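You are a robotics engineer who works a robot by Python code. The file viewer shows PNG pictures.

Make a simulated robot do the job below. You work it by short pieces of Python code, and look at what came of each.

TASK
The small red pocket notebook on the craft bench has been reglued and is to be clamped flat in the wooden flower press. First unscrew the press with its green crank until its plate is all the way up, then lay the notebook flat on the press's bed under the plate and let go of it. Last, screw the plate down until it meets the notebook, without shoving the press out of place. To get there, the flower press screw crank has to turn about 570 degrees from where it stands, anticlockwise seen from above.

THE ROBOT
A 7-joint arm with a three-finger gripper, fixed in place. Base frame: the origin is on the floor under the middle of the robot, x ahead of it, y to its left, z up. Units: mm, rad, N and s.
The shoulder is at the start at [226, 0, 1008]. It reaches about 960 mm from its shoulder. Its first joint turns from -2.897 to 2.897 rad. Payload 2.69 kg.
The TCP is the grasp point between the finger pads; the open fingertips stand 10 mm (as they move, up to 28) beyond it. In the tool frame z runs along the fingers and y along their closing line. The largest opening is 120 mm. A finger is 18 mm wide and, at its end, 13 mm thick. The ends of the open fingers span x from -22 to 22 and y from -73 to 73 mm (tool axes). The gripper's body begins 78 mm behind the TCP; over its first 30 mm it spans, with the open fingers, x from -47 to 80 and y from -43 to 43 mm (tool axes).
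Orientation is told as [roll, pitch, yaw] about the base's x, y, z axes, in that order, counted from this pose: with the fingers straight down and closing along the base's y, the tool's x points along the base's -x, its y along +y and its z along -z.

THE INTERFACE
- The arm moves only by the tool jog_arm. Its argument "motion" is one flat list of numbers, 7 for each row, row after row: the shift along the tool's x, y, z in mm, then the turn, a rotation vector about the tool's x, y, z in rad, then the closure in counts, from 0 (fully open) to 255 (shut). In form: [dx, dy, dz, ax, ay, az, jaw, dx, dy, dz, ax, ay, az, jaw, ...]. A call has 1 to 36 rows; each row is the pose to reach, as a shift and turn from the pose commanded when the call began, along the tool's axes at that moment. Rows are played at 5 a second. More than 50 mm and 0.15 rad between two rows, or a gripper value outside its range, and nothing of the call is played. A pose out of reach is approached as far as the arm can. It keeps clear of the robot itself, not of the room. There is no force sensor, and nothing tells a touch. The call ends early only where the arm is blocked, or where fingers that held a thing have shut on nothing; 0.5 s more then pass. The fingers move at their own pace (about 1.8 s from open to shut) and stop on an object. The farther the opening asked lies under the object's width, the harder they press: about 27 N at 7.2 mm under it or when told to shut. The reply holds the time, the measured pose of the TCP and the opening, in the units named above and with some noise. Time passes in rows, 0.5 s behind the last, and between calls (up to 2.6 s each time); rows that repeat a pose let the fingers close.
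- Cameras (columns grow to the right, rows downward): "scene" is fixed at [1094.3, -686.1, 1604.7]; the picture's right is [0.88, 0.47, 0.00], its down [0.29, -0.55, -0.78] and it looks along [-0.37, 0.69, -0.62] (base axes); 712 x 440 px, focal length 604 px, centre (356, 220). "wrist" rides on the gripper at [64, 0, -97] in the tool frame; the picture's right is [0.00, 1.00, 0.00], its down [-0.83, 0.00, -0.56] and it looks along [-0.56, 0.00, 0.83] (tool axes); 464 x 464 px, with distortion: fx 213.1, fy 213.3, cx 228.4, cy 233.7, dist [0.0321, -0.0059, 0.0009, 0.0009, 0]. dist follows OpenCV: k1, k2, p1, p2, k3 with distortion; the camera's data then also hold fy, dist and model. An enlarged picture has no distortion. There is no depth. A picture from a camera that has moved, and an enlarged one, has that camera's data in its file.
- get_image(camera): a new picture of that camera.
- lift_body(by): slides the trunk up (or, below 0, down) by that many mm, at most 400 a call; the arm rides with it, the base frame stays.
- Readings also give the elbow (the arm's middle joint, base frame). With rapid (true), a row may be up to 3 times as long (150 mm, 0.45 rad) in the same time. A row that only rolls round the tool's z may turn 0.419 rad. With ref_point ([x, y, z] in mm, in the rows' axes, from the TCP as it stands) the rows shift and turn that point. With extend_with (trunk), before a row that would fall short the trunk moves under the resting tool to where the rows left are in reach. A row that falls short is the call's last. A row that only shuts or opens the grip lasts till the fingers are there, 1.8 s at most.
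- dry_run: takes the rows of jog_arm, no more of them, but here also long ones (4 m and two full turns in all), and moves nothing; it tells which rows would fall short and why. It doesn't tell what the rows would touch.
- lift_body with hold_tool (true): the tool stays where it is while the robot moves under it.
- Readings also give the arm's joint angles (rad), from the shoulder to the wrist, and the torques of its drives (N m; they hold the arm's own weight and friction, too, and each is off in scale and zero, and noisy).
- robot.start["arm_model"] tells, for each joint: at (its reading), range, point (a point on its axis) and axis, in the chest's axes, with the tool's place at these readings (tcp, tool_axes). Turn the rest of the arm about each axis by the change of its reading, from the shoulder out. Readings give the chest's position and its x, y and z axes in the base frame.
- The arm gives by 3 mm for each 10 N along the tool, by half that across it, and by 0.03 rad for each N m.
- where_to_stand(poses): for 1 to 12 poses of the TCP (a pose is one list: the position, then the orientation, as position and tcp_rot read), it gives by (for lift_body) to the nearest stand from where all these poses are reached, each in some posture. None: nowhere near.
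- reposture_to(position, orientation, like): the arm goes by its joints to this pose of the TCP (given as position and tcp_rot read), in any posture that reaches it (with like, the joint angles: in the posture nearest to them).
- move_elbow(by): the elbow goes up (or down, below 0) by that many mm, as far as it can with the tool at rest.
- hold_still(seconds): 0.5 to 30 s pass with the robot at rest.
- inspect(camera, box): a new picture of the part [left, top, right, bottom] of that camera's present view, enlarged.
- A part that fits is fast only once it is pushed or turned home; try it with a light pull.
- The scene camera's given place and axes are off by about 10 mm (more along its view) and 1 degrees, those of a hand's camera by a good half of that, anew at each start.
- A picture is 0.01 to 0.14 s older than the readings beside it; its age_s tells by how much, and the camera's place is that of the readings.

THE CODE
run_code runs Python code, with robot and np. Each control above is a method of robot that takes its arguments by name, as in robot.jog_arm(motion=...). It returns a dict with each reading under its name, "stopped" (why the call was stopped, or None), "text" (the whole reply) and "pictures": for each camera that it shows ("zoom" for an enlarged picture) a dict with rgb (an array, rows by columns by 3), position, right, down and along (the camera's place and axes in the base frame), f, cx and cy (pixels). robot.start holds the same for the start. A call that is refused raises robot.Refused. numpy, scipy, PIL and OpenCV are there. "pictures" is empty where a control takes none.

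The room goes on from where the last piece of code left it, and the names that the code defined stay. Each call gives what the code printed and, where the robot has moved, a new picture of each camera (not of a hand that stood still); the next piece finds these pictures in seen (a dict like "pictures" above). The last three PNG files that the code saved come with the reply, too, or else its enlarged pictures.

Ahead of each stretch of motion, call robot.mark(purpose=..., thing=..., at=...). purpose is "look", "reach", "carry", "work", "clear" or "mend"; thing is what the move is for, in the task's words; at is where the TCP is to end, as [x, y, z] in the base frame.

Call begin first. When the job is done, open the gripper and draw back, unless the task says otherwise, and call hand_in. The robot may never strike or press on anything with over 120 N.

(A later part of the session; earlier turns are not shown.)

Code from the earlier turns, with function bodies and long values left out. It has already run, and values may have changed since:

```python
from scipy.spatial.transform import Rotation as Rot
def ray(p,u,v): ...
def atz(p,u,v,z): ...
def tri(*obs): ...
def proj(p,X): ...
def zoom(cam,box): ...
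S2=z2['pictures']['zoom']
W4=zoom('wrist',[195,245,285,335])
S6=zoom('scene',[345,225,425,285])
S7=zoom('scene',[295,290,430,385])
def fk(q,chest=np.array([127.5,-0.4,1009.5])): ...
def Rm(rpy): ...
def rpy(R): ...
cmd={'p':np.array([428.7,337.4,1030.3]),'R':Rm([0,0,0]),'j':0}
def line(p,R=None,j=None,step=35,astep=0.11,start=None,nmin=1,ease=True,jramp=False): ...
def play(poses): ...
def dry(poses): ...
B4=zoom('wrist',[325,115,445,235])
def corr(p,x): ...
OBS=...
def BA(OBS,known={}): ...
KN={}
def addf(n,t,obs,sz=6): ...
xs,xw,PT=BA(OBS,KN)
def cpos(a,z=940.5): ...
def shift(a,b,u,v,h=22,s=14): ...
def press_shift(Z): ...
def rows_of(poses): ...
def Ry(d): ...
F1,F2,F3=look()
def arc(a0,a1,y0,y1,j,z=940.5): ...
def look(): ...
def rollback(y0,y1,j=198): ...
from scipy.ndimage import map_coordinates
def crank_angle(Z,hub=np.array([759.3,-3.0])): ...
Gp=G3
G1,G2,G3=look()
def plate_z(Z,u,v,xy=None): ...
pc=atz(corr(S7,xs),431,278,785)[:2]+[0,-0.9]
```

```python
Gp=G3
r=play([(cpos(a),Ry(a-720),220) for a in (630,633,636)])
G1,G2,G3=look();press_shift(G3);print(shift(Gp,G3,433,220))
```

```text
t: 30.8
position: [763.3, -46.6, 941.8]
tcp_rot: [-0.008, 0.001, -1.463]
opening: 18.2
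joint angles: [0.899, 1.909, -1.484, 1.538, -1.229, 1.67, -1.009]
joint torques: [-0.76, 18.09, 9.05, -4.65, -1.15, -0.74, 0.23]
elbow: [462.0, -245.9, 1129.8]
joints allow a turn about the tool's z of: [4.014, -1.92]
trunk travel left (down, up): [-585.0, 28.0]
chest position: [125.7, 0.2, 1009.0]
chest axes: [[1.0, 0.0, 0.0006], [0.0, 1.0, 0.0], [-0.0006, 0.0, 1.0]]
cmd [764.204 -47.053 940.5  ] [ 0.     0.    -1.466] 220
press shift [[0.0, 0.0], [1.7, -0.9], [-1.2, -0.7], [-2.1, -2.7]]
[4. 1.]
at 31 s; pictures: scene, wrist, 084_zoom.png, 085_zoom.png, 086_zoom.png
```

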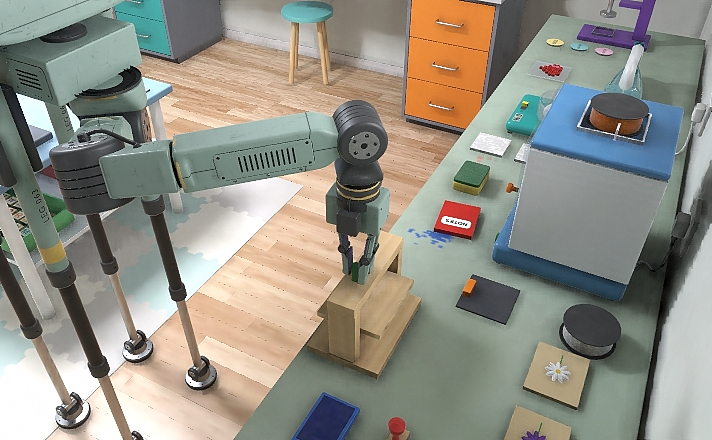

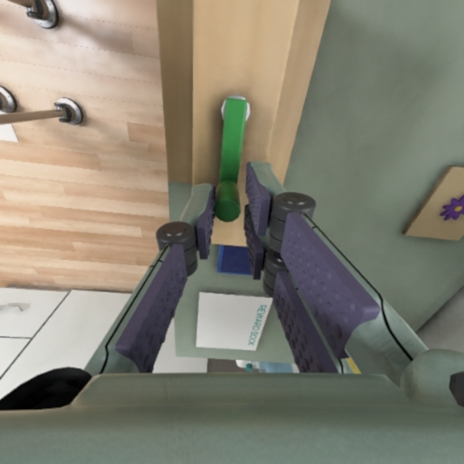

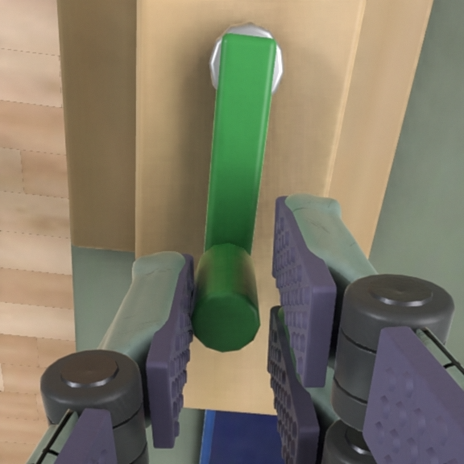

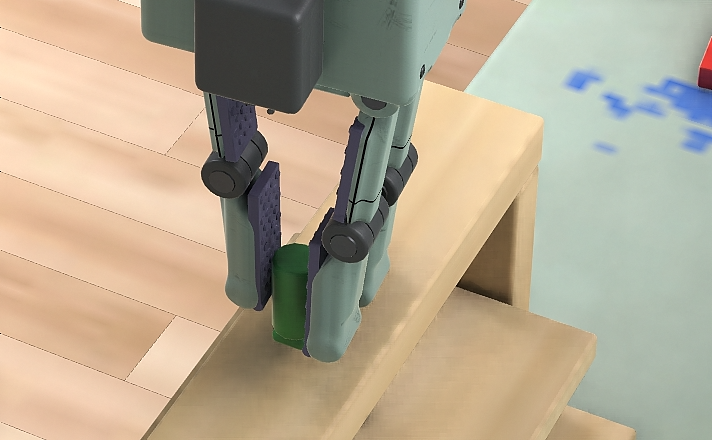

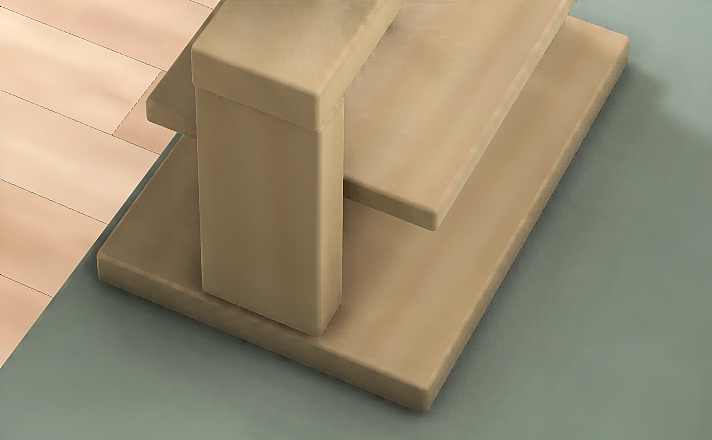

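```python
from scipy.interpolate import PchipInterpolator
from scipy.spatial.transform import Slerp
def path(W,step=36,astep=0.125,start=None):
    # W: list of (pos,R,j); a rounded path through them, eased at both ends
    W=[start if start else (cmd['p'],cmd['R'],cmd['j'])]+W
    Pp=np.array([w[0] for w in W],float);Rr=Rot.from_matrix([w[1] for w in W])
    d=np.maximum(np.linalg.norm(np.diff(Pp,axis=0),axis=1)/step,(Rr[:-1].inv()*Rr[1:]).magnitude()/astep)
    s=np.r_[0,np.cumsum(d)];f=PchipInterpolator(s,Pp);g=Slerp(s,Rr)
    n=int(np.ceil(s[-1]))+2
    while True:
        v=np.minimum(1,np.minimum(np.arange(1,n+1),np.arange(n,0,-1))/3.);t=np.minimum(np.cumsum(v)/v.sum()*s[-1],s[-1])
        tt=np.r_[0,t]
        if np.linalg.norm(np.diff(f(tt),axis=0),axis=1).max()<48 and (g(tt)[:-1].inv()*g(tt)[1:]).magnitude().max()<0.147: break
        n+=1
    return [(f(x),g(x).as_matrix(),W[min(len(W)-1,int(np.searchsorted(s,x)))][2]) for x in t]
s2=corr(S2,xs)
print('sponge',atz(s2,320,92,742),atz(s2,442,125,742),'machine foot',atz(corr(W4,xw),230,370,760))
nbA=(PT['nb2']+PT['nb3'])/2;nbB=(PT['nb1']+PT['nb4'])/2;u=(nbB-nbA)[:2];u/=np.linalg.norm(u);psi=np.degrees(np.arctan2(u[1],u[0]));g=nbA[:2]+16*u;print(g,psi)
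P1=[(cmd['p']+[-2,0,3],cmd['R'],150),(cmd['p']+[-3,0,14],cmd['R'],150),(cmd['p']+[-3,0,34],cmd['R'],150)]
P2=path([([764,0,995],Ry(psi),34),([778,170,975],Ry(psi),34),([g[0]-3,g[1]-25,860],Ry(psi),34),([g[0],g[1],815],Ry(psi),34)],start=P1[-1],step=42)
print(len(P2));dry(P1+P2)
robot.mark(purpose='clear',thing='green crank of the flower press',at=list(map(float,P1[-1][0])))
r=play(P1)
robot.mark(purpose='reach',thing='red pocket notebook',at=[float(g[0]),float(g[1]),767.])
r=play(P2);rH=r
H=dict(seen);H1=zoom('wrist',[115,85,345,315]);H2=zoom('scene',[410,130,520,250]);H3=zoom('scene',[295,290,430,385]);press_shift(H3)
```

```text
sponge [750.228 478.494 742.   ] [812.203 480.049 742.   ] machine foot [892.266 367.66  760.   ]
[797.161 407.452] -82.08404484675427
15
every row is in reach
t: 31.9
position: [760.9, -47.3, 974.4]
tcp_rot: [0.002, 0.005, -1.463]
opening: 48.7
joint angles: [0.899, 1.95, -1.443, 1.503, -1.196, 1.712, -1.023]
joint torques: [0.08, 19.21, 9.43, -3.75, 0.05, 0.14, 0.23]
elbow: [456.8, -238.2, 1149.0]
joints allow a turn about the tool's z of: [4.014, -1.92]
trunk travel left (down, up): [-585.0, 28.0]
chest position: [126.2, 0.2, 1008.8]
chest axes: [[1.0, 0.0, -0.0001], [0.0, 1.0, 0.0], [0.0001, 0.0, 1.0]]
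cmd [761.204 -47.053 974.5  ] [ 0.     0.    -1.466] 150
t: 35.2
position: [798.5, 407.1, 812.7]
tcp_rot: [0.003, -0.003, -1.436]
opening: 104.0
joint angles: [-0.288, 1.693, -1.744, 0.675, -1.363, 1.56, -0.754]
joint torques: [0.37, 27.19, 6.3, -2.71, -0.21, 0.01, 0.27]
elbow: [558.0, 135.0, 1048.0]
joints allow a turn about the tool's z of: [3.84, -2.094]
trunk travel left (down, up): [-585.0, 28.0]
chest position: [126.1, 0.2, 1008.8]
chest axes: [[1.0, 0.0, -0.0001], [0.0, 1.0, 0.0], [0.0001, 0.0, 1.0]]
cmd [797.161 407.452 815.   ] [ 0.     0.    -1.433] 34
press shift [[0.0, 0.0], [1.7, -0.9], [-1.2, -0.7], [-2.0, -2.9]]
at 35 s; pictures: scene, wrist, 091_zoom.png, 092_zoom.png, 093_zoom.png
```

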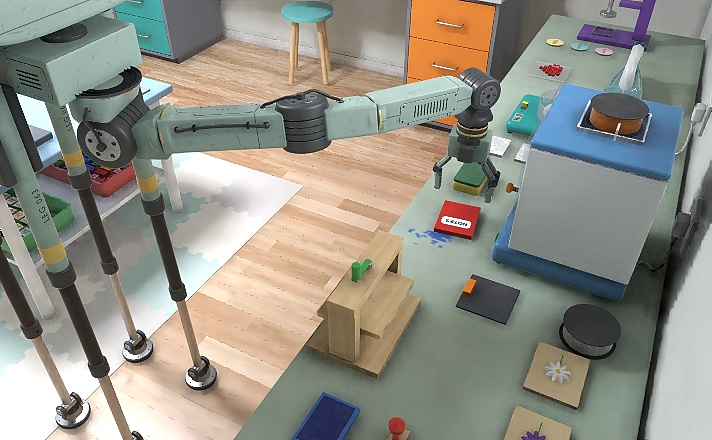

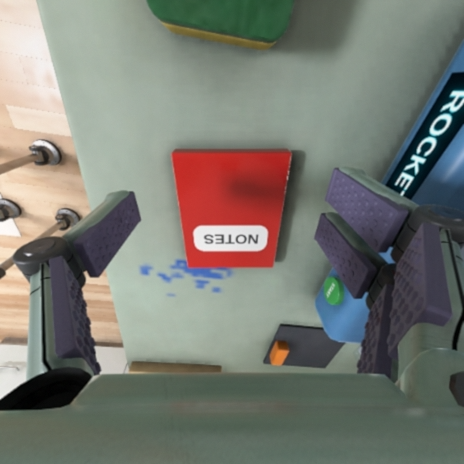

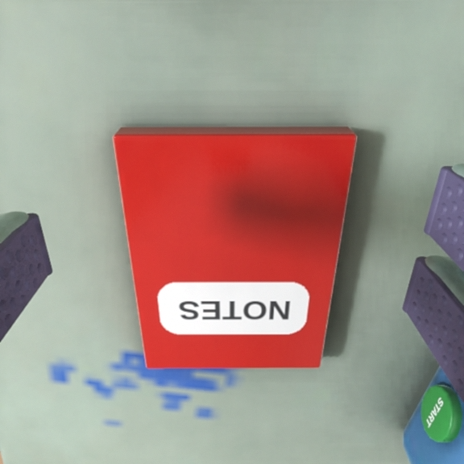

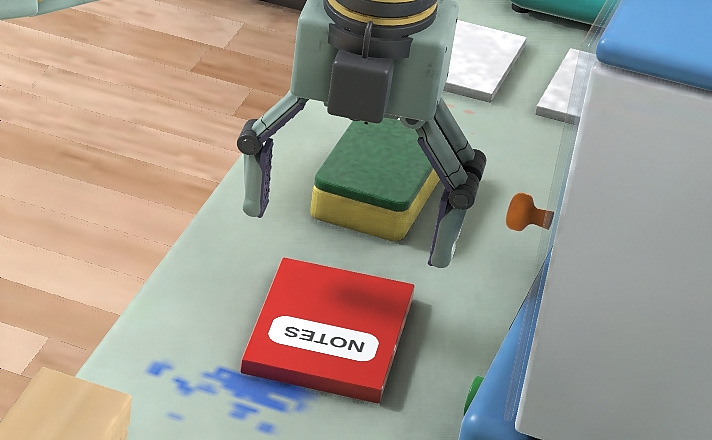

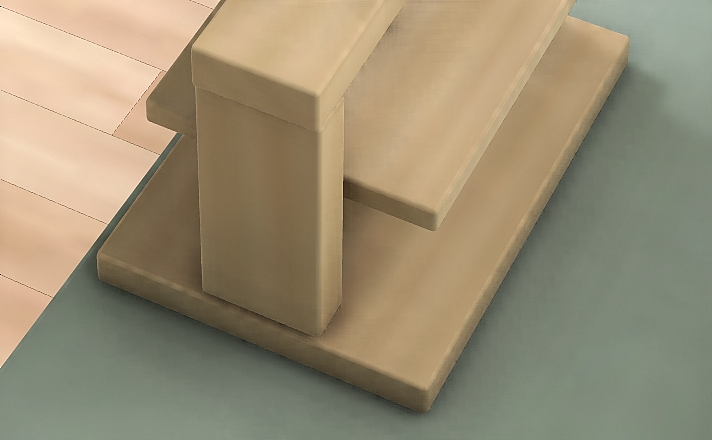

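```python
for n,q in [('nb2',(114,135)),('nb3',(357,135)),('nb1',(146,368)),('nb4',(320,367)),('spot',(62,372))]: OBS[n].append(('H',H1,*q))
OBS['nb2b']=[('H',H1,121,127),('A',W4,341,155),('B',B4,390,163)]
pB=np.array(rH['position']);RB=Rm(rH['tcp_rot'])
addf('h1',[22,52,16.5],[('H',H1,442,167)],3)
addf('h2',[4,52,16.5],[('H',H1,424,231)],3)
addf('h3',[-4,52,16.5],[('H',H1,417,258)],3)
addf('h4',[-22,52,16.5],[('H',H1,403,307),('s',H2,428,264)],3)
addf('h5',[9,-52,16.5],[('H',H1,38,215)],3)
addf('h6',[-9,-52,16.5],[('H',H1,52,271),('s',H2,262,217)],3)
xs2,xw2,PT2=BA(OBS,KN)
H4=zoom('wrist',[270,135,310,175])
```

```text
cost 32.69732527270753 scene [-7.67   2.442 17.306 -0.006  0.018  0.004] wrist [-2.429  3.671  9.007 -0.006  0.004  0.003] [0.618 0.801 1.067 0.003 0.002 0.002]
nb1 [769.9 311.2 750.5] [0.6 0.6 1.3] [0.1, 0.6, 0.5, 0.3]
nb2 [755.3 419.2 749.7] [0.7 0.6 1.4] [0.3, 0.4, 0.4, 0.3]
nb3 [838.4 430.8 750.3] [0.6 0.5 1.5] [1.0, 0.3, 0.4, 0.2]
nb4 [853.6 323.  750.5] [0.7 0.7 1.4] [0.4, 0.6, 0.3]
nb1b [770.5 311.2 739.7] [0.7 0.7 1.4] [0.1, 0.4, 0.4]
spot [724.5 291.8 739.2] [0.7 0.8 1.3] [2.1, 2.1, 0.9, 1.0]
mat1 [890.9 119.1 743.5] [0.9 0.8 1.6] [0.8, 0.6, 1.1]
mat2 [988.8 119.1 745.3] [1.2 0.9 1.8] [1.4, 0.6, 1.0]
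mat3 [989.4 218.5 744.7] [1.1 0.9 1.7] [0.5, 0.7, 0.7]
flower [1098.8   48.8  753.4] [1.3 1.  1.9] [0.6, 1.1, 0.2, 0.7]
tile1 [1143.   101.9  750.5] [1.4 1.1 1.9] [0.3, 0.9, 1.3]
tile2 [1143.1   -5.6  750.4] [1.5 1.1 1.9] [1.3, 0.2, 1.6]
beam_hx_hy [784.8  98.3 889. ] [0.4 0.5 1.3] [0.8, 1.3, 0.7, 1.5]
beam_lx_hy [736.3  98.7 888.2] [0.4 0.5 1.3] [1.3, 0.9, 0.5, 0.9]
beam_hx_ly [ 785.  -100.2  889.1] [0.6 0.8 1.4] [0.2, 1.3, 0.6]
beam_lx_ly [735.6 -98.9 889.7] [0.6 0.8 1.4] [0.1, 0.4, 0.2]
plate_lx_ly [701.3 -74.6 793.7] [0.9 0.9 1.6] [0.2, 2.2, 0.7]
knobtop [798.9  21.2 931.6] [0.4 0.4 1.3] [0.3, 1.9, 0.8]
f1 [693.5 122.9 995. ] [0.3 0.4 1.4] [1.1, 0.3]
f2 [711.5 122.9 995. ] [0.3 0.4 1.3] [0.8, 0.4]
f3 [719.5 122.7 995.1] [0.3 0.4 1.3] [0.5, 0.3]
f4 [737.8 123.  995.5] [0.4 0.4 1.3] [1.6, 0.6]
f5 [ 693.4  123.8 1041.8] [0.4 0.5 1.4] [1.8, 0.3]
f6 [ 711.2  124.6 1041.4] [0.4 0.5 1.3] [1.7, 0.4]
f7 [ 719.4  124.2 1042.3] [0.4 0.5 1.3] [1.6, 0.5]
f8 [ 737.1  124.3 1041.5] [0.4 0.4 1.2] [1.2, 0.4]
t1 [706.1  49.5 995.8] [0.6 0.6 2. ] [0.3]
t2 [724.2  49.3 995.2] [0.6 0.5 1.7] [0.4]
plate_lx_hy [702.   73.4 795.1] [0.8 1.  3.8] [0.8, 1.9]
base_lx_ly [691.5 -99.3 755.6] [1.  1.  1.7] [0.4, 0.9, 0.2]
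base_lx_hy [692.2  98.3 756.2] [0.9 1.2 4.3] [0.7, 1.5]
base_hx_ly [830.3 -99.6 756.8] [0.9 1.  1.8] [0.2, 0.1]
base_hx_hy [829.9  98.1 756.3] [0.8 1.1 2. ] [0.7, 0.6]
arm1 [758.   -8.  902.8] [0.4 0.5 1.3] [0.1, 0.1]
arm2 [753.1   1.4 902.4] [0.4 0.4 1.3] [0.0, 0.0]
g1 [777.3  43.  952.7] [0.5 0.5 2.3] [0.1]
g2 [795.5  43.4 949.8] [0.4 0.4 1.3] [0.2, 0.8]
g3 [803.9  43.3 949.8] [0.5 0.4 1.4] [0.8, 1.0]
g4 [821.5  43.2 950.2] [0.4 0.4 1.3] [0.4, 0.4]
g5 [790.3  -1.6 950.5] [0.6 0.5 2.1] [0.3]
g6 [808.2  -1.8 950.1] [0.6 0.4 1.8] [0.2]
nb2b [755.7 419.2 738.7] [0.7 0.6 1.5] [0.7, 0.8, 0.8]
h1 [847.1 435.6 797. ] [0.6 0.5 1.6] [0.2]
h2 [849.6 418.  796.8] [0.5 0.5 1.5] [0.1]
h3 [850.6 409.9 797.4] [0.5 0.5 1.5] [0.2]
h4 [853.1 392.4 796.8] [0.5 0.5 1.3] [0.5, 0.7]
h5 [745.5 409.1 798.1] [0.6 0.6 1.8] [0.4]
h6 [747.4 391.2 796.9] [0.6 0.5 1.3] [1.1, 0.5]
at 35 s; pictures: 095_zoom.png
```

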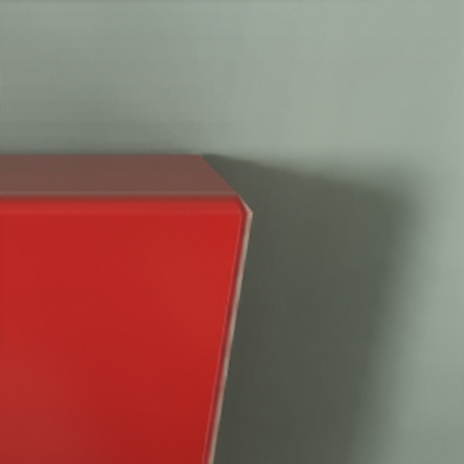

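```python
xs,xw,PT=xs2,xw2,PT2
r=play(line([798.3,409.3,765.5],Ry(-82.05),j=50,step=18))
I1=zoom('wrist',[90,120,370,400]);I2=zoom('scene',[420,165,505,250])
```

```text
t: 36.4
position: [799.0, 409.0, 765.4]
tcp_rot: [-0.001, 0.005, -1.437]
opening: 96.2
joint angles: [-0.295, 1.623, -1.761, 0.66, -1.384, 1.494, -0.763]
joint torques: [0.08, 27.73, 5.88, -2.1, -0.01, -0.05, 0.31]
elbow: [561.7, 138.4, 1020.3]
joints allow a turn about the tool's z of: [3.84, -2.094]
trunk travel left (down, up): [-585.0, 28.0]
chest position: [126.2, 0.2, 1008.8]
chest axes: [[1.0, 0.0, -0.0001], [0.0, 1.0, 0.0], [0.0001, 0.0, 1.0]]
cmd [798.3 409.3 765.5] [ 0.     0.    -1.432] 50
at 36 s; pictures: scene, wrist, 097_zoom.png, 098_zoom.png
```

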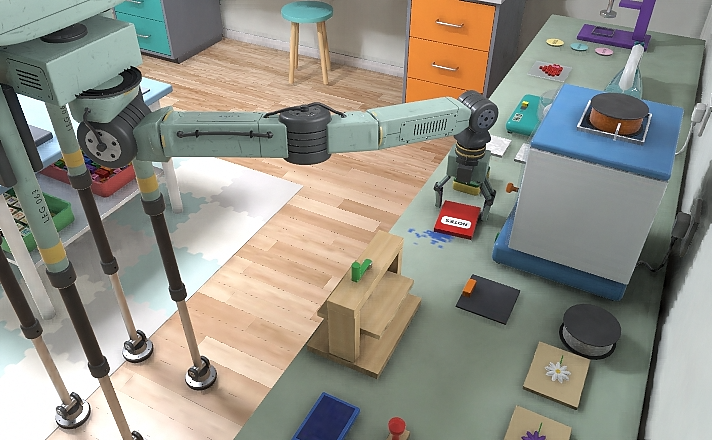

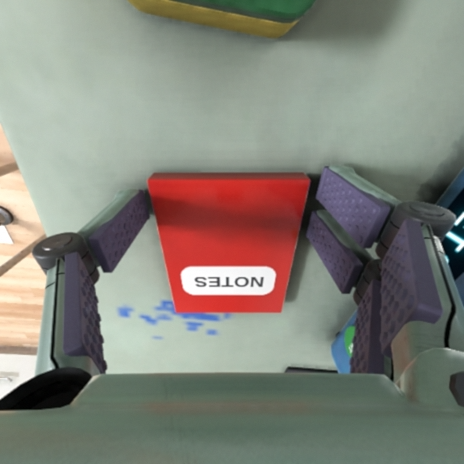

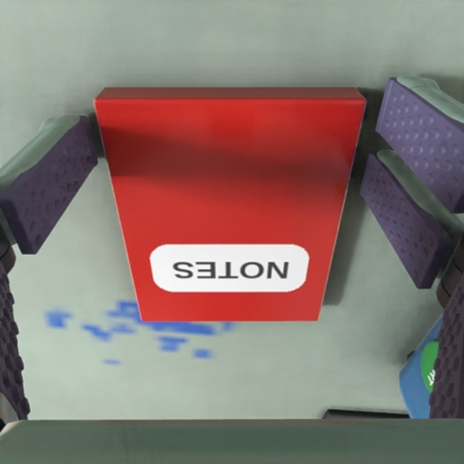

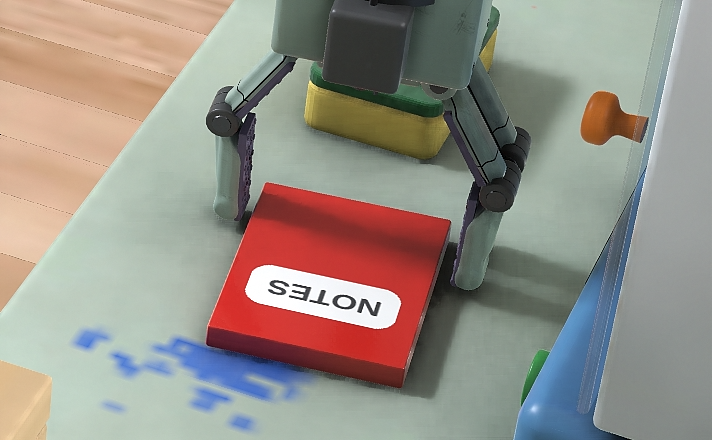

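```python
pg=np.array([798.3,409.3,764.0])
r=play([(pg,cmd['R'],70),(pg,cmd['R'],96)]);rg=r
I1=zoom('wrist',[90,120,370,400]);I2=zoom('scene',[420,165,505,250])
```

```text
t: 37.3
position: [798.3, 408.8, 763.5]
tcp_rot: [-0.001, 0.005, -1.437]
opening: 85.3
joint angles: [-0.295, 1.62, -1.761, 0.66, -1.386, 1.492, -0.763]
joint torques: [-0.19, 27.12, 5.59, -2.95, -0.07, 0.14, 0.21]
elbow: [560.6, 136.0, 1018.5]
joints allow a turn about the tool's z of: [3.84, -2.094]
trunk travel left (down, up): [-585.0, 28.0]
chest position: [126.1, 0.2, 1008.8]
chest axes: [[1.0, 0.0, 0.0], [0.0, 1.0, 0.0], [0.0, 0.0, 1.0]]
cmd [798.3 409.3 764. ] [ 0.     0.    -1.432] 96
at 37 s; pictures: scene, wrist, 101_zoom.png, 102_zoom.png
```

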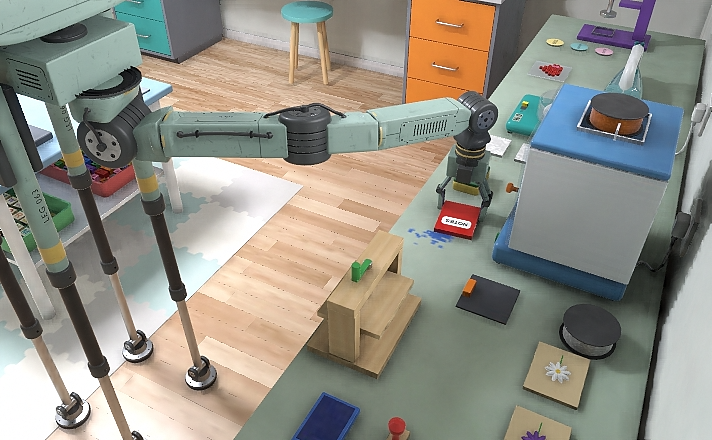

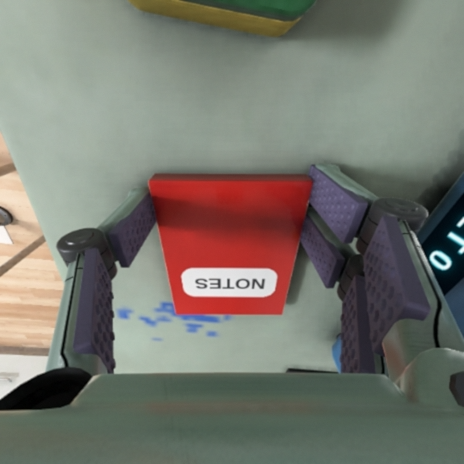

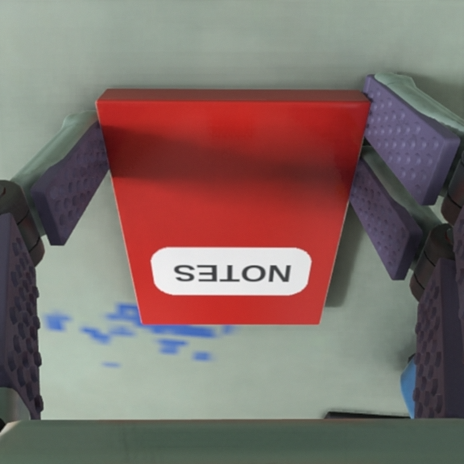

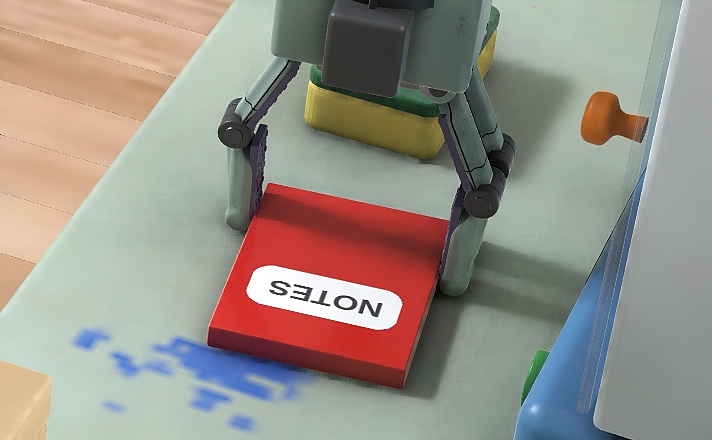

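```python
robot.mark(purpose='carry',thing='red pocket notebook',at=[670.,-2.,781.])
r=play(line([794,405,802],step=16))
J1=zoom('wrist',[90,120,370,400]);J2=zoom('scene',[420,165,505,250])
print([shift(I1,J1,*q) for q in [(230,272),(100,100),(365,100)]])
P=path([([735,365,812],Ry(-66),96),([635,280,812],Ry(-38),96),([578,150,806],Ry(-8),96),([570,50,800],Ry(0.5),96),([585,-2,796],Ry(0.5),96)],step=36)
def nbc(p,R): return np.array([p+R@np.array([x,y,24.5]) for x in(16,-93) for y in(-42,42)])
def dpress(X): return np.hypot(np.maximum(0,np.maximum(690-X[:,0],X[:,0]-832)),np.maximum(0,abs(X[:,1]+1)-101)).min()
print(len(P),[round(dpress(nbc(p,R))) for p,R,j in P])
dry(P+line([670,-2,781],start=P[-1]))
```

```text
t: 38.6
position: [793.6, 405.0, 802.4]
tcp_rot: [-0.001, 0.007, -1.437]
opening: 85.3
joint angles: [-0.257, 1.679, -1.74, 0.73, -1.368, 1.536, -0.73]
joint torques: [-1.37, 25.96, 6.25, -2.59, -0.02, 0.07, 0.18]
elbow: [562.1, 125.9, 1041.6]
joints allow a turn about the tool's z of: [3.665, -2.269]
trunk travel left (down, up): [-585.0, 28.0]
chest position: [126.2, 0.2, 1008.8]
chest axes: [[1.0, 0.0, -0.0001], [0.0, 1.0, 0.0], [0.0001, 0.0, 1.0]]
cmd [794. 405. 802.] [ 0.     0.    -1.432] 96
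[array([0., 0.]), array([0. , 0.4]), array([-0.2, -0.2])]
17 [201, 188, 169, 150, 132, 114, 96, 77, 57, 40, 28, 26, 28, 27, 24, 16, 12]
every row is in reach
at 39 s; pictures: scene, wrist, 105_zoom.png, 106_zoom.png
```

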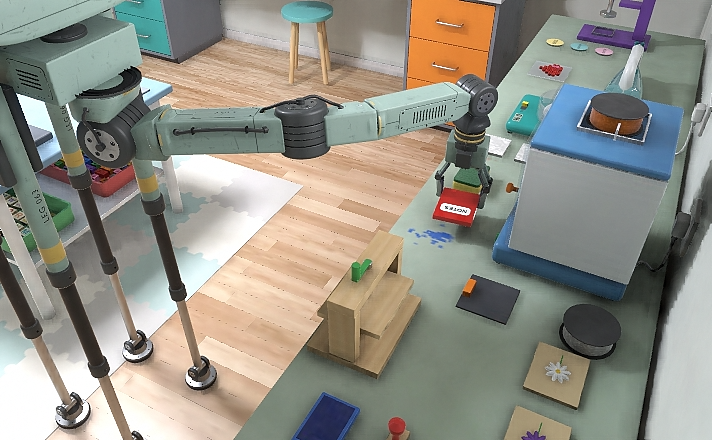

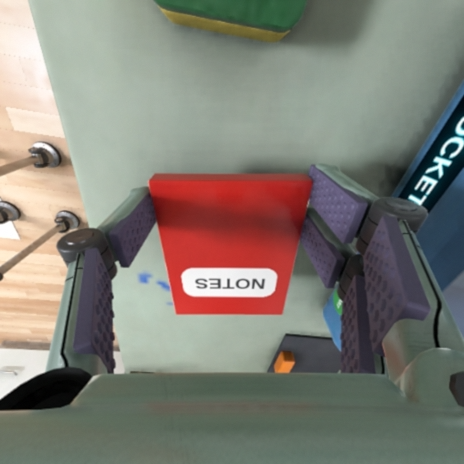

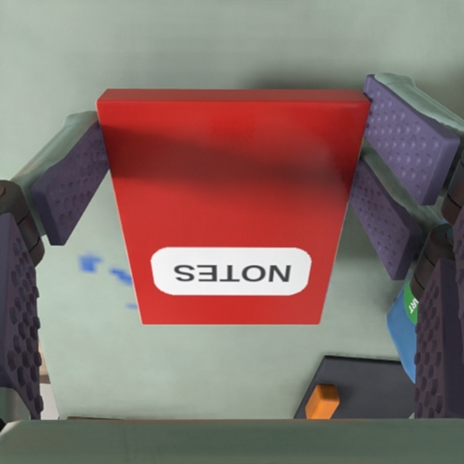

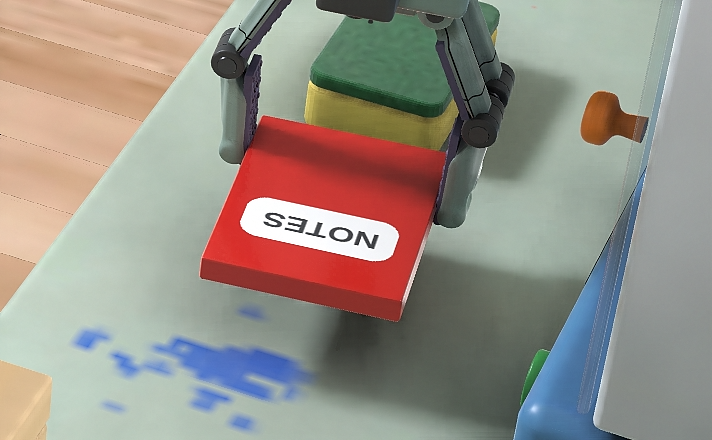

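```python
r=play(P);rK=r
K1=zoom('wrist',[100,150,360,410]);K2=zoom('scene',[235,250,430,385]);K3=zoom('wrist',[150,260,310,420])
```

```text
t: 42.4
position: [585.6, -1.3, 794.9]
tcp_rot: [0.0, 0.006, 0.011]
opening: 85.3
joint angles: [1.154, 1.728, -1.578, 2.292, -1.452, 1.464, -2.021]
joint torques: [0.36, 14.17, 8.67, -2.63, 0.19, 0.07, 0.25]
elbow: [403.5, -309.6, 1063.4]
joints allow a turn about the tool's z of: [5.061, -0.873]
trunk travel left (down, up): [-585.0, 28.0]
chest position: [126.2, 0.2, 1008.8]
chest axes: [[1.0, -0.0001, -0.0002], [0.0001, 1.0, -0.0001], [0.0002, 0.0001, 1.0]]
cmd [585.  -2. 796.] [0.    0.    0.009] 96
at 42 s; pictures: scene, wrist, 110_zoom.png, 111_zoom.png, 112_zoom.png
```

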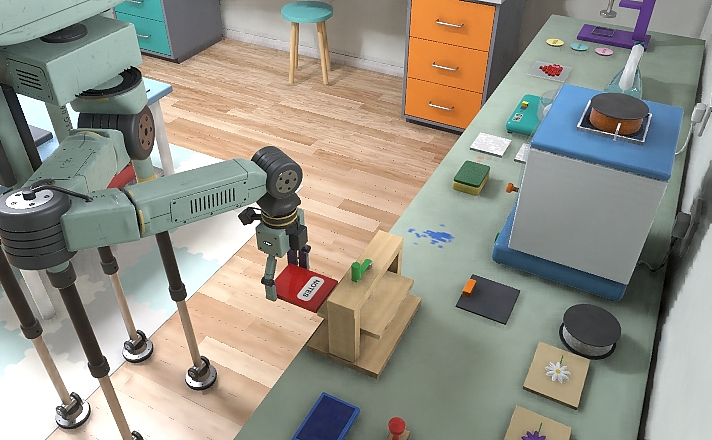

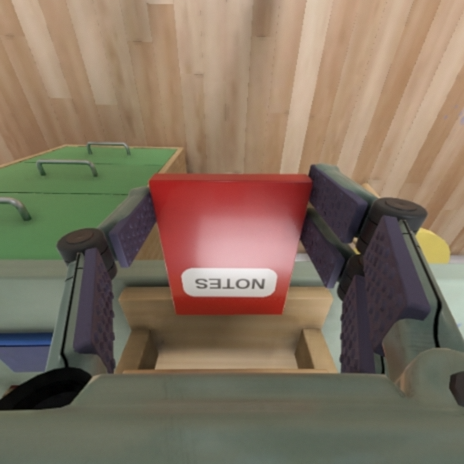

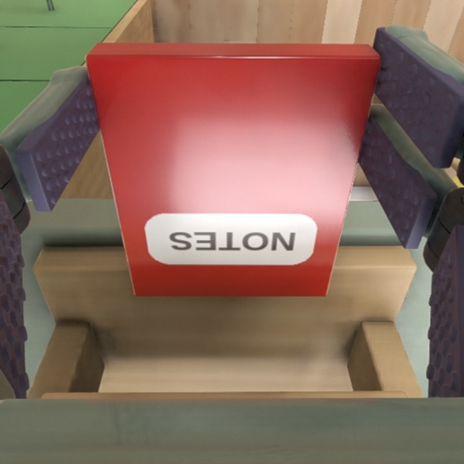

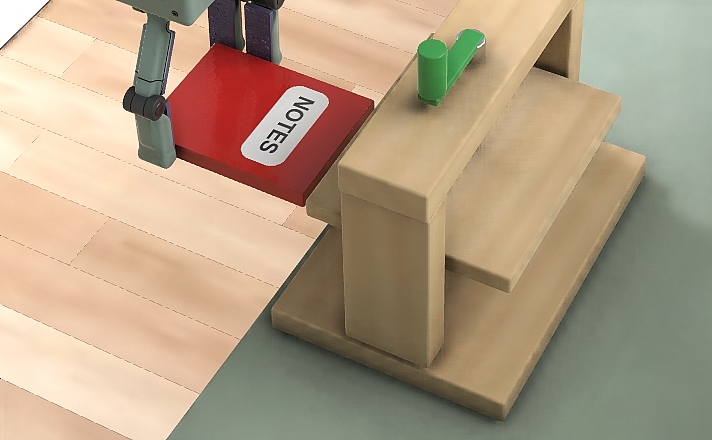

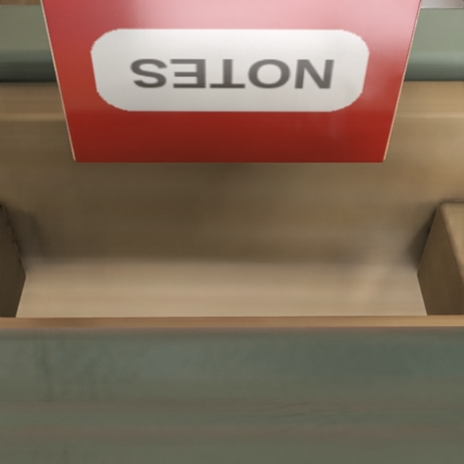

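```python
k1=corr(K1,xw);k2=corr(K2,xs);h3=corr(H3,xs)
print('bed corner',tri((k1,34,267),(h3,97,250)),'post',tri((k1,56,320),(h3,203,289)),'plate bottom',tri((k1,42,393),(h3,147,120)))
print('bed hy',atz(k1,416,267,756),'ly',atz(k1,34,267,756),'posts',[atz(k1,u,320.5,756).round(1) for u in(56,88,362,394)])
print('nb far top corners',tri((k1,134,296),(k2,303,195)),tri((k1,327,296),(k2,374,101)),'near',tri((k1,381,59),(k2,216,43)))
print('plate',atz(k1,42,393,810),atz(k1,405,392,810))
K4=zoom('scene',[225,180,335,310]);K5=zoom('wrist',[100,270,190,380])
```

```text
bed corner (array([ 691.9, -100.9,  755.7]), [0.8, 0.8]) post (array([737.1, -99.6, 756.9]), [1.2, 1.2]) plate bottom (array([702.6, -77.6, 811. ]), [0.7, 0.7])
bed hy [689.29   95.084 756.   ] ly [ 690.895 -101.136  756.   ] posts [array([ 737.7, -101. ,  756. ]), array([737.6, -82.5, 756. ]), array([736.5,  76.9, 756. ]), array([736.4,  95.6, 756. ])]
nb far top corners (array([679.2, -43.1, 781.5]), [0.5, 0.5]) (array([678.4,  41.7, 781. ]), [0.3, 0.3]) near (array([569.8,  41.1, 780.1]), [0.1, 0.1])
plate [703.895 -78.912 810.   ] [702.453  72.158 810.   ]
at 42 s; pictures: 114_zoom.png, 115_zoom.png
```

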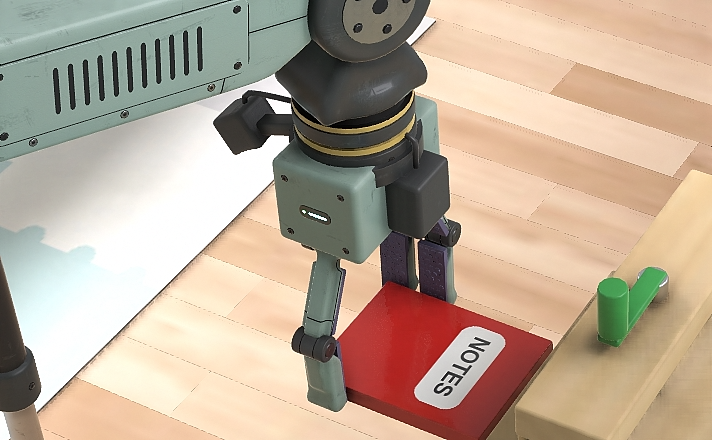

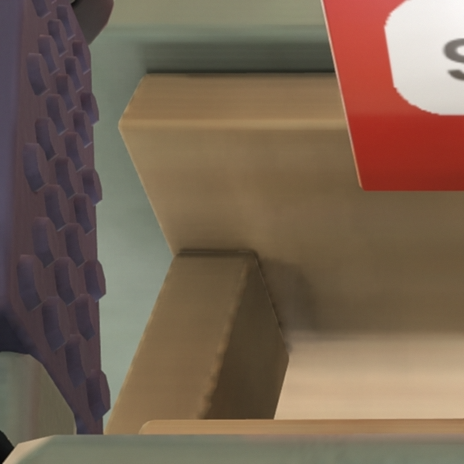

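```python
k4=corr(K4,xs)
for q,y in [((420,235),-21),((420,187),-21),((447,157),19)]:
    o,d=ray(k4,*q);print(o+d*((y-o[1])/d[1])-np.array(rK['position']))
robot.mark(purpose='carry',thing='red pocket notebook',at=[671.5,-3.,781.5])
R1=Ry(0.4)
r=play([(np.array(p,float),R1,96) for p in [(594,-2.5,795),(612,-3,793),(633,-3,791),(652,-3,789),(665,-3,787),(670.5,-3,784.5),(671.5,-3,781.5)]])
L1=zoom('wrist',[90,120,370,400]);L2=zoom('scene',[270,230,400,370])
print([shift(I1,L1,*q) for q in [(100,100),(365,100)]])
```

```text
[ 50.684 -19.7    97.623]
[ 52.672 -19.7   130.727]
[ 43.893  20.3   117.927]
t: 44.0
position: [672.8, -3.3, 781.4]
tcp_rot: [-0.003, 0.0, 0.009]
opening: 85.3
joint angles: [1.009, 1.7, -1.632, 2.009, -1.482, 1.464, -2.159]
joint torques: [-0.12, 15.58, 9.26, -1.67, -0.09, -0.05, 0.27]
elbow: [445.2, -282.0, 1055.0]
joints allow a turn about the tool's z of: [5.236, -0.698]
trunk travel left (down, up): [-585.0, 28.0]
chest position: [126.2, 0.2, 1008.8]
chest axes: [[1.0, 0.0, -0.0001], [0.0, 1.0, 0.0], [0.0001, 0.0, 1.0]]
cmd [671.5  -3.  781.5] [0.    0.    0.007] 96
[array([ 2.6, 14.4]), array([12.4, 14.4])]
at 44 s; pictures: scene, wrist, 117_zoom.png, 118_zoom.png
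```

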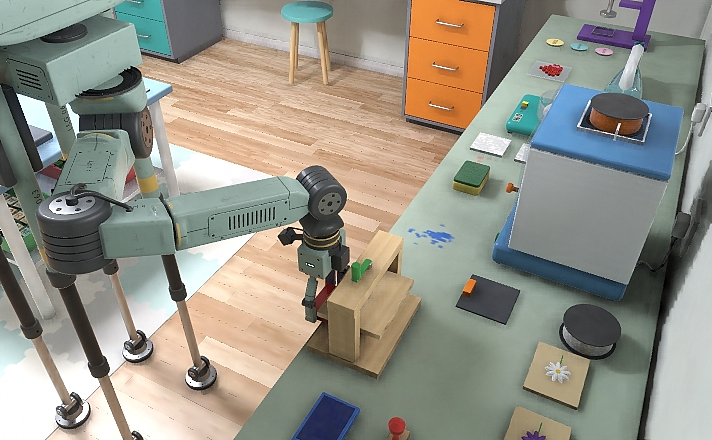

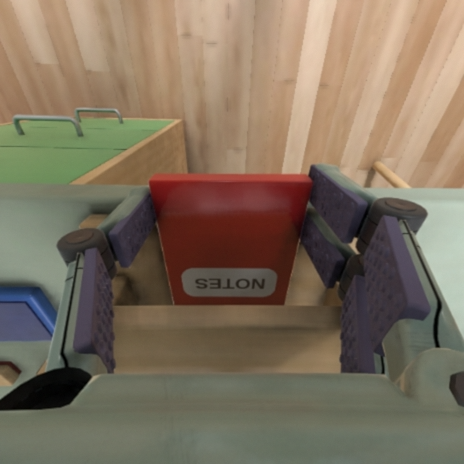

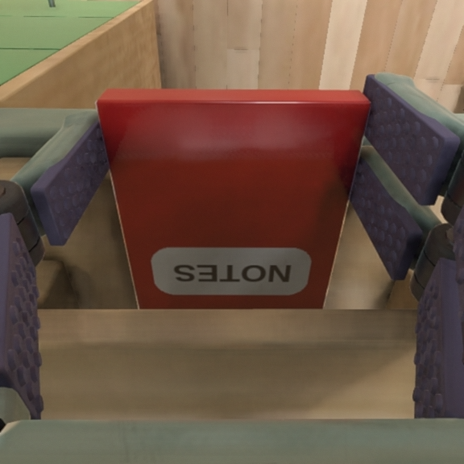

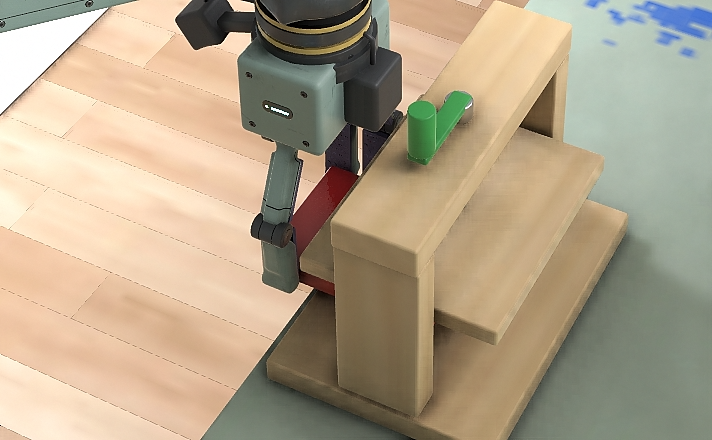

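```python
def Rt(t,y): return Rot.from_euler('y',-np.radians(t)).as_matrix()@Ry(y)
RP=Rt(12,12.9);cm=np.array([-15.5,-3.5,27.])
def ppos(x,y=-2.7,z=762.): return np.array([x,y,z])-RP@cm
print(ppos(645),ppos(705),RP@[-22,25,27],RP@[-9,-32,27])
P=[(cmd['p'].copy(),R1,40),(np.array([662,-3,782.]),Rt(2,0.4),40),(np.array([645,-3,783.]),Rt(6,0.4),40),(np.array([630,-3,784.]),Rt(10,3),40),(ppos(643),Rt(12,8),40),(ppos(642),RP,90),(ppos(642),RP,149)]
dry(P+[(ppos(705),RP,149)])
robot.mark(purpose='clear',thing='red pocket notebook',at=list(map(float,ppos(642))))
r=play(P);rM=r
M1=zoom('wrist',[110,130,350,370]);M2=zoom('scene',[265,260,365,360])
```

```text
[623.843  -2.749 785.106] [683.843  -2.749 785.106] [ 21.13   29.281 -23.112] [ 21.183 -29.183 -23.101]
every row is in reach
t: 47.0
position: [621.5, -3.1, 785.1]
tcp_rot: [-0.048, -0.202, 0.227]
opening: 49.2
joint angles: [1.176, 1.733, -1.616, 2.339, -1.681, 1.344, -2.175]
joint torques: [-0.34, 13.05, 8.54, -1.91, -0.37, -0.05, 0.23]
elbow: [393.4, -316.0, 1067.7]
joints allow a turn about the tool's z of: [5.236, -0.698]
trunk travel left (down, up): [-585.0, 28.0]
chest position: [126.1, 0.2, 1008.8]
chest axes: [[1.0, 0.0, 0.0], [0.0, 1.0, 0.0], [0.0, 0.0, 1.0]]
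cmd [620.843  -2.749 785.106] [-0.047 -0.204  0.23 ] 149
at 47 s; pictures: scene, wrist, 122_zoom.png, 123_zoom.png
```

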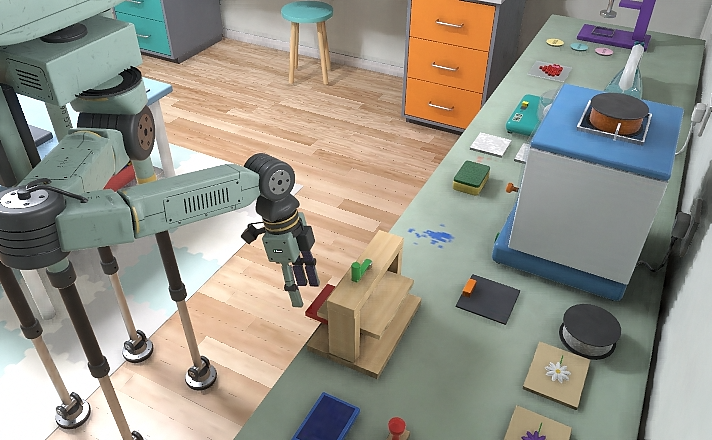

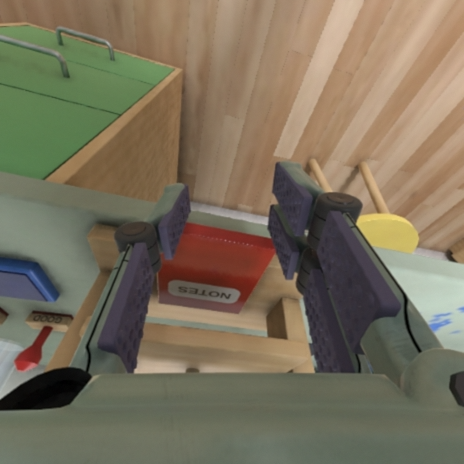

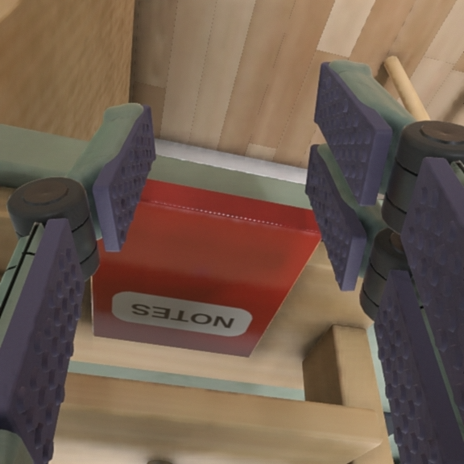

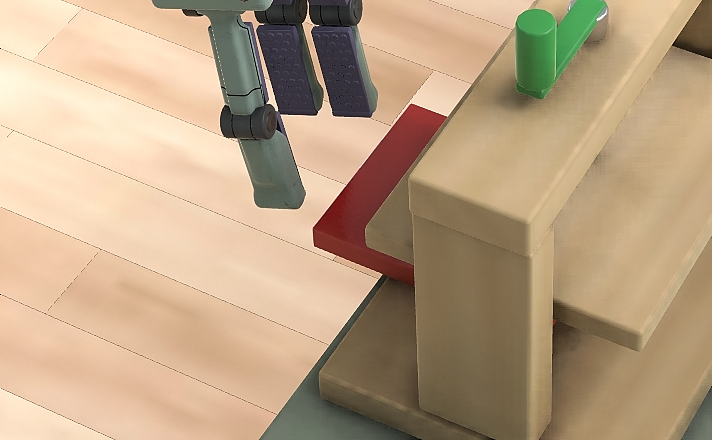

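```python
m1=corr(M1,xw);m2=corr(M2,xs)
print('finger corner',tri((m1,305,191),(m2,371,117)),'thumb',tri((m1,156,157),(m2,305,193)))
print('nb',atz(m2,411,104,767),atz(m2,313,229,767),atz(m1,94,336,767),atz(m1,249,357,767),atz(m1,230,219,767))
print('plate',atz(m1,381,412,811),atz(m1,70,373,811))
```

```text
finger corner (array([642.9,  25.5, 761.9]), [1.2, 1.2]) thumb (array([640.6, -26. , 761.9]), [0.8, 0.8])
nb [657.041  37.909 767.   ] [657.065 -45.14  767.   ] [763.704 -46.05  767.   ] [763.291  36.272 767.   ] [657.065   1.781 767.   ]
plate [696.65   68.794 811.   ] [696.683 -41.513 811.   ]
at 47 s; pictures: none, as the robot has not moved
```

```python
l1=corr(L1,xw)
for c,q in [(k1,(230,392)),(l1,(230,309)),(m1,(190,387))]:
    o,d=ray(c,*q);print(o.round(1),[ (x,round(o[2]+d[2]*(x-o[0])/d[0],1)) for x in (698,702.5)])
M3=zoom('wrist',[200,280,320,400])
```

```text
[530.5  -3.7 887.1] [(698, np.float64(812.1)), (702.5, np.float64(810.1))]
[617.1  -6.1 873.1] [(698, np.float64(811.3)), (702.5, np.float64(807.8))]
[550.5 -18.3 863.8] [(698, np.float64(810.2)), (702.5, np.float64(808.5))]
at 47 s; pictures: 125_zoom.png
```

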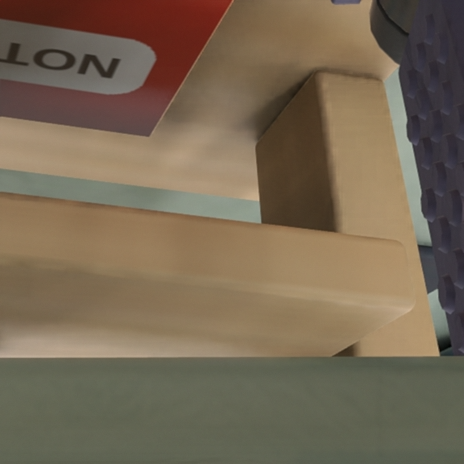

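```python
RP=Rt(14,12.9)
robot.mark(purpose='work',thing='red pocket notebook',at=list(map(float,ppos(705))))
r=play([(ppos(x,y=-3.0),RP,149) for x in (648,655,662,670,678,686,693,698)]);rN=r
N1=zoom('wrist',[110,130,350,370]);N2=zoom('scene',[280,250,380,350]);N3=zoom('scene',[295,290,430,385]);press_shift(N3)
```

```text
t: 48.9
position: [676.7, -2.2, 782.9]
tcp_rot: [-0.053, -0.24, 0.23]
opening: 49.2
joint angles: [1.098, 1.721, -1.641, 2.189, -1.71, 1.316, -2.241]
joint torques: [-0.15, 14.4, 8.61, -2.11, -0.63, -0.13, 0.27]
elbow: [422.8, -300.2, 1061.5]
joints allow a turn about the tool's z of: [5.411, -0.698]
trunk travel left (down, up): [-585.0, 28.0]
chest position: [126.1, 0.2, 1008.8]
chest axes: [[1.0, 0.0, 0.0], [0.0, 1.0, 0.0], [0.0, 0.0, 1.0]]
cmd [676.05   -3.049 784.354] [-0.056 -0.238  0.232] 149
press shift [[0.0, 0.0], [1.7, -0.9], [-1.2, -0.8], [7.7, -3.6]]
at 49 s; pictures: scene, wrist, 127_zoom.png, 128_zoom.png, 129_zoom.png
```

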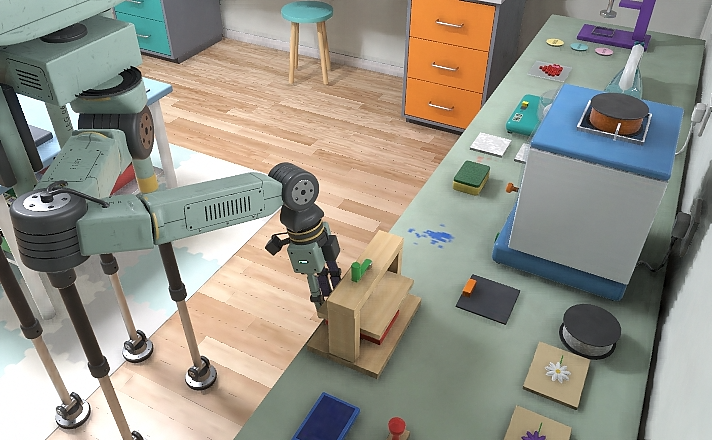

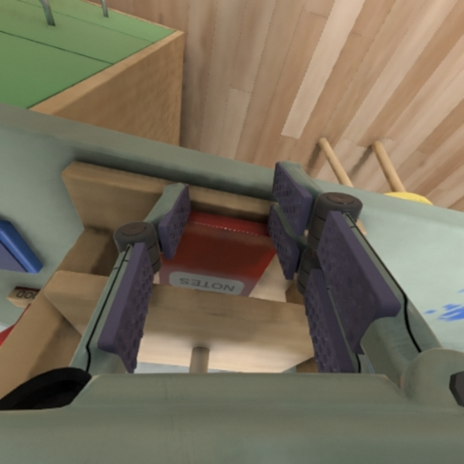

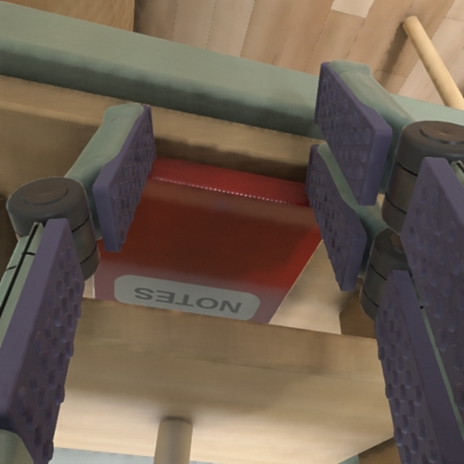

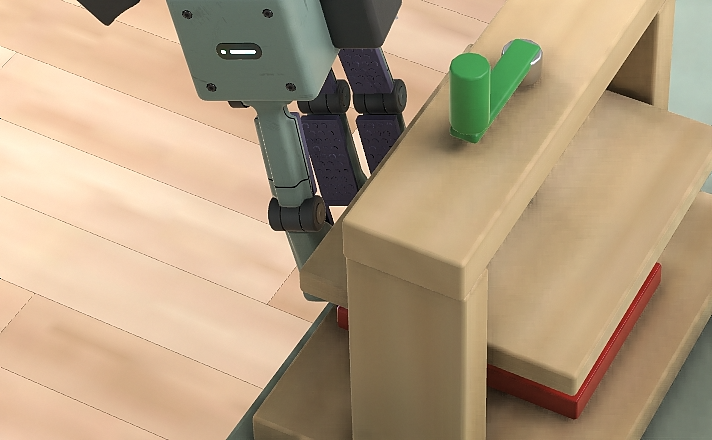

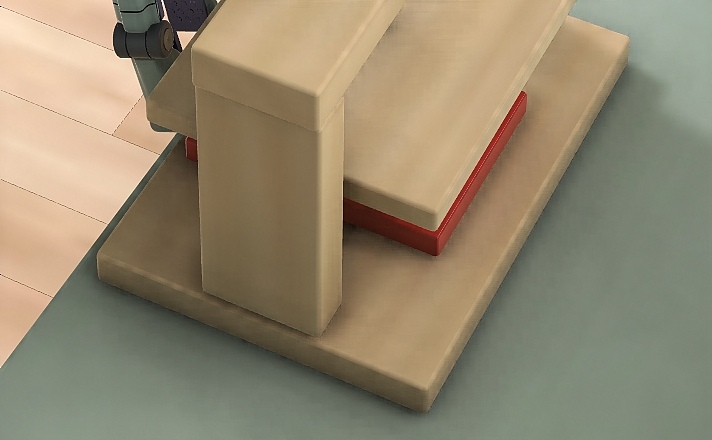

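```python
n3=corr(N3,xs)
a=atz(n3,437,256,756);b=atz(n3,526,92,767);c=atz(n3,186,157,756);print('nb',a,b,c,'centre',(b+c)[:2]/2)
b1=atz(n3,97,249,756);b2=atz(n3,430,390,756);b3=atz(n3,630,38,756);print('bed',b1,b2,b3,(b1+b3)/2)
n2=corr(N2,xs);print('hub',atz(n2,522,54,901),'knob',atz(n2,470,67,931.6), 'hub before',atz(corr(F2,xs),354,243,901))
```

```text
nb [808.137 -42.949 756.   ] [807.376  39.901 767.   ] [699.468 -44.158 756.   ] centre [753.422  -2.128]
bed [692.231 -99.905 756.   ] [832.477 -99.788 756.   ] [829.368  96.797 756.   ] [760.799  -1.554 756.   ]
hub [760.928  -2.872 901.   ] knob [761.523 -47.829 931.6  ] hub before [759.641  -2.621 901.   ]
at 49 s; pictures: none, as the robot has not moved
```

```python
r=play([(ppos(x,y=-3.0,z=z),RP,149) for x,z in ((701.5,762.8),(704,763.2))])
N3=zoom('scene',[295,290,430,385]);sh=press_shift(N3)
HC=np.array([760.7,-2.6])
k=cpos(630,980)
Pb=line([655,-5,800],Rt(11,8),j=160,step=20)
Pu=path([([655,-18,880],Rt(5,-16),170),([690,-36,965],Ry(-42),170),([735,-45,986],Ry(-60),170),(k,Ry(-68),170)],start=Pb[-1],step=36)
for p,R,j in Pu: print(p.round(0),end=' ')
dry(Pb+Pu+[(cpos(630,939.5),Ry(-68),200)]+[(cpos(a,939.5),Ry(y),220) for a,y in zip(np.linspace(630,390,9)[1:],np.linspace(-68,-302,9)[1:])])
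```

```text
t: 49.7
position: [681.5, -2.5, 784.5]
tcp_rot: [-0.055, -0.242, 0.229]
opening: 49.8
joint angles: [1.089, 1.723, -1.639, 2.169, -1.705, 1.314, -2.251]
joint torques: [0.26, 14.08, 8.75, -2.07, -0.62, -0.14, 0.22]
elbow: [420.3, -296.6, 1058.2]
joints allow a turn about the tool's z of: [5.411, -0.698]
trunk travel left (down, up): [-585.0, 28.0]
chest position: [126.1, 0.2, 1008.8]
chest axes: [[1.0, 0.0, 0.0], [0.0, 1.0, 0.0], [0.0, 0.0, 1.0]]
cmd [682.05   -3.049 785.554] [-0.056 -0.238  0.232] 149
press shift [[0.0, 0.0], [1.7, -0.9], [-1.2, -0.8], [7.7, -3.6]]
[655.  -6. 808.] [655.  -8. 823.] [655. -12. 845.] [655. -16. 868.] [656. -20. 891.] [663. -25. 917.] [674. -30. 942.] [686. -35. 961.] [700. -39. 973.] [718. -42. 983.] [738. -45. 986.] [753. -47. 983.] [761. -48. 980.] every row is in reach
at 50 s; pictures: scene, wrist, 132_zoom.png
```

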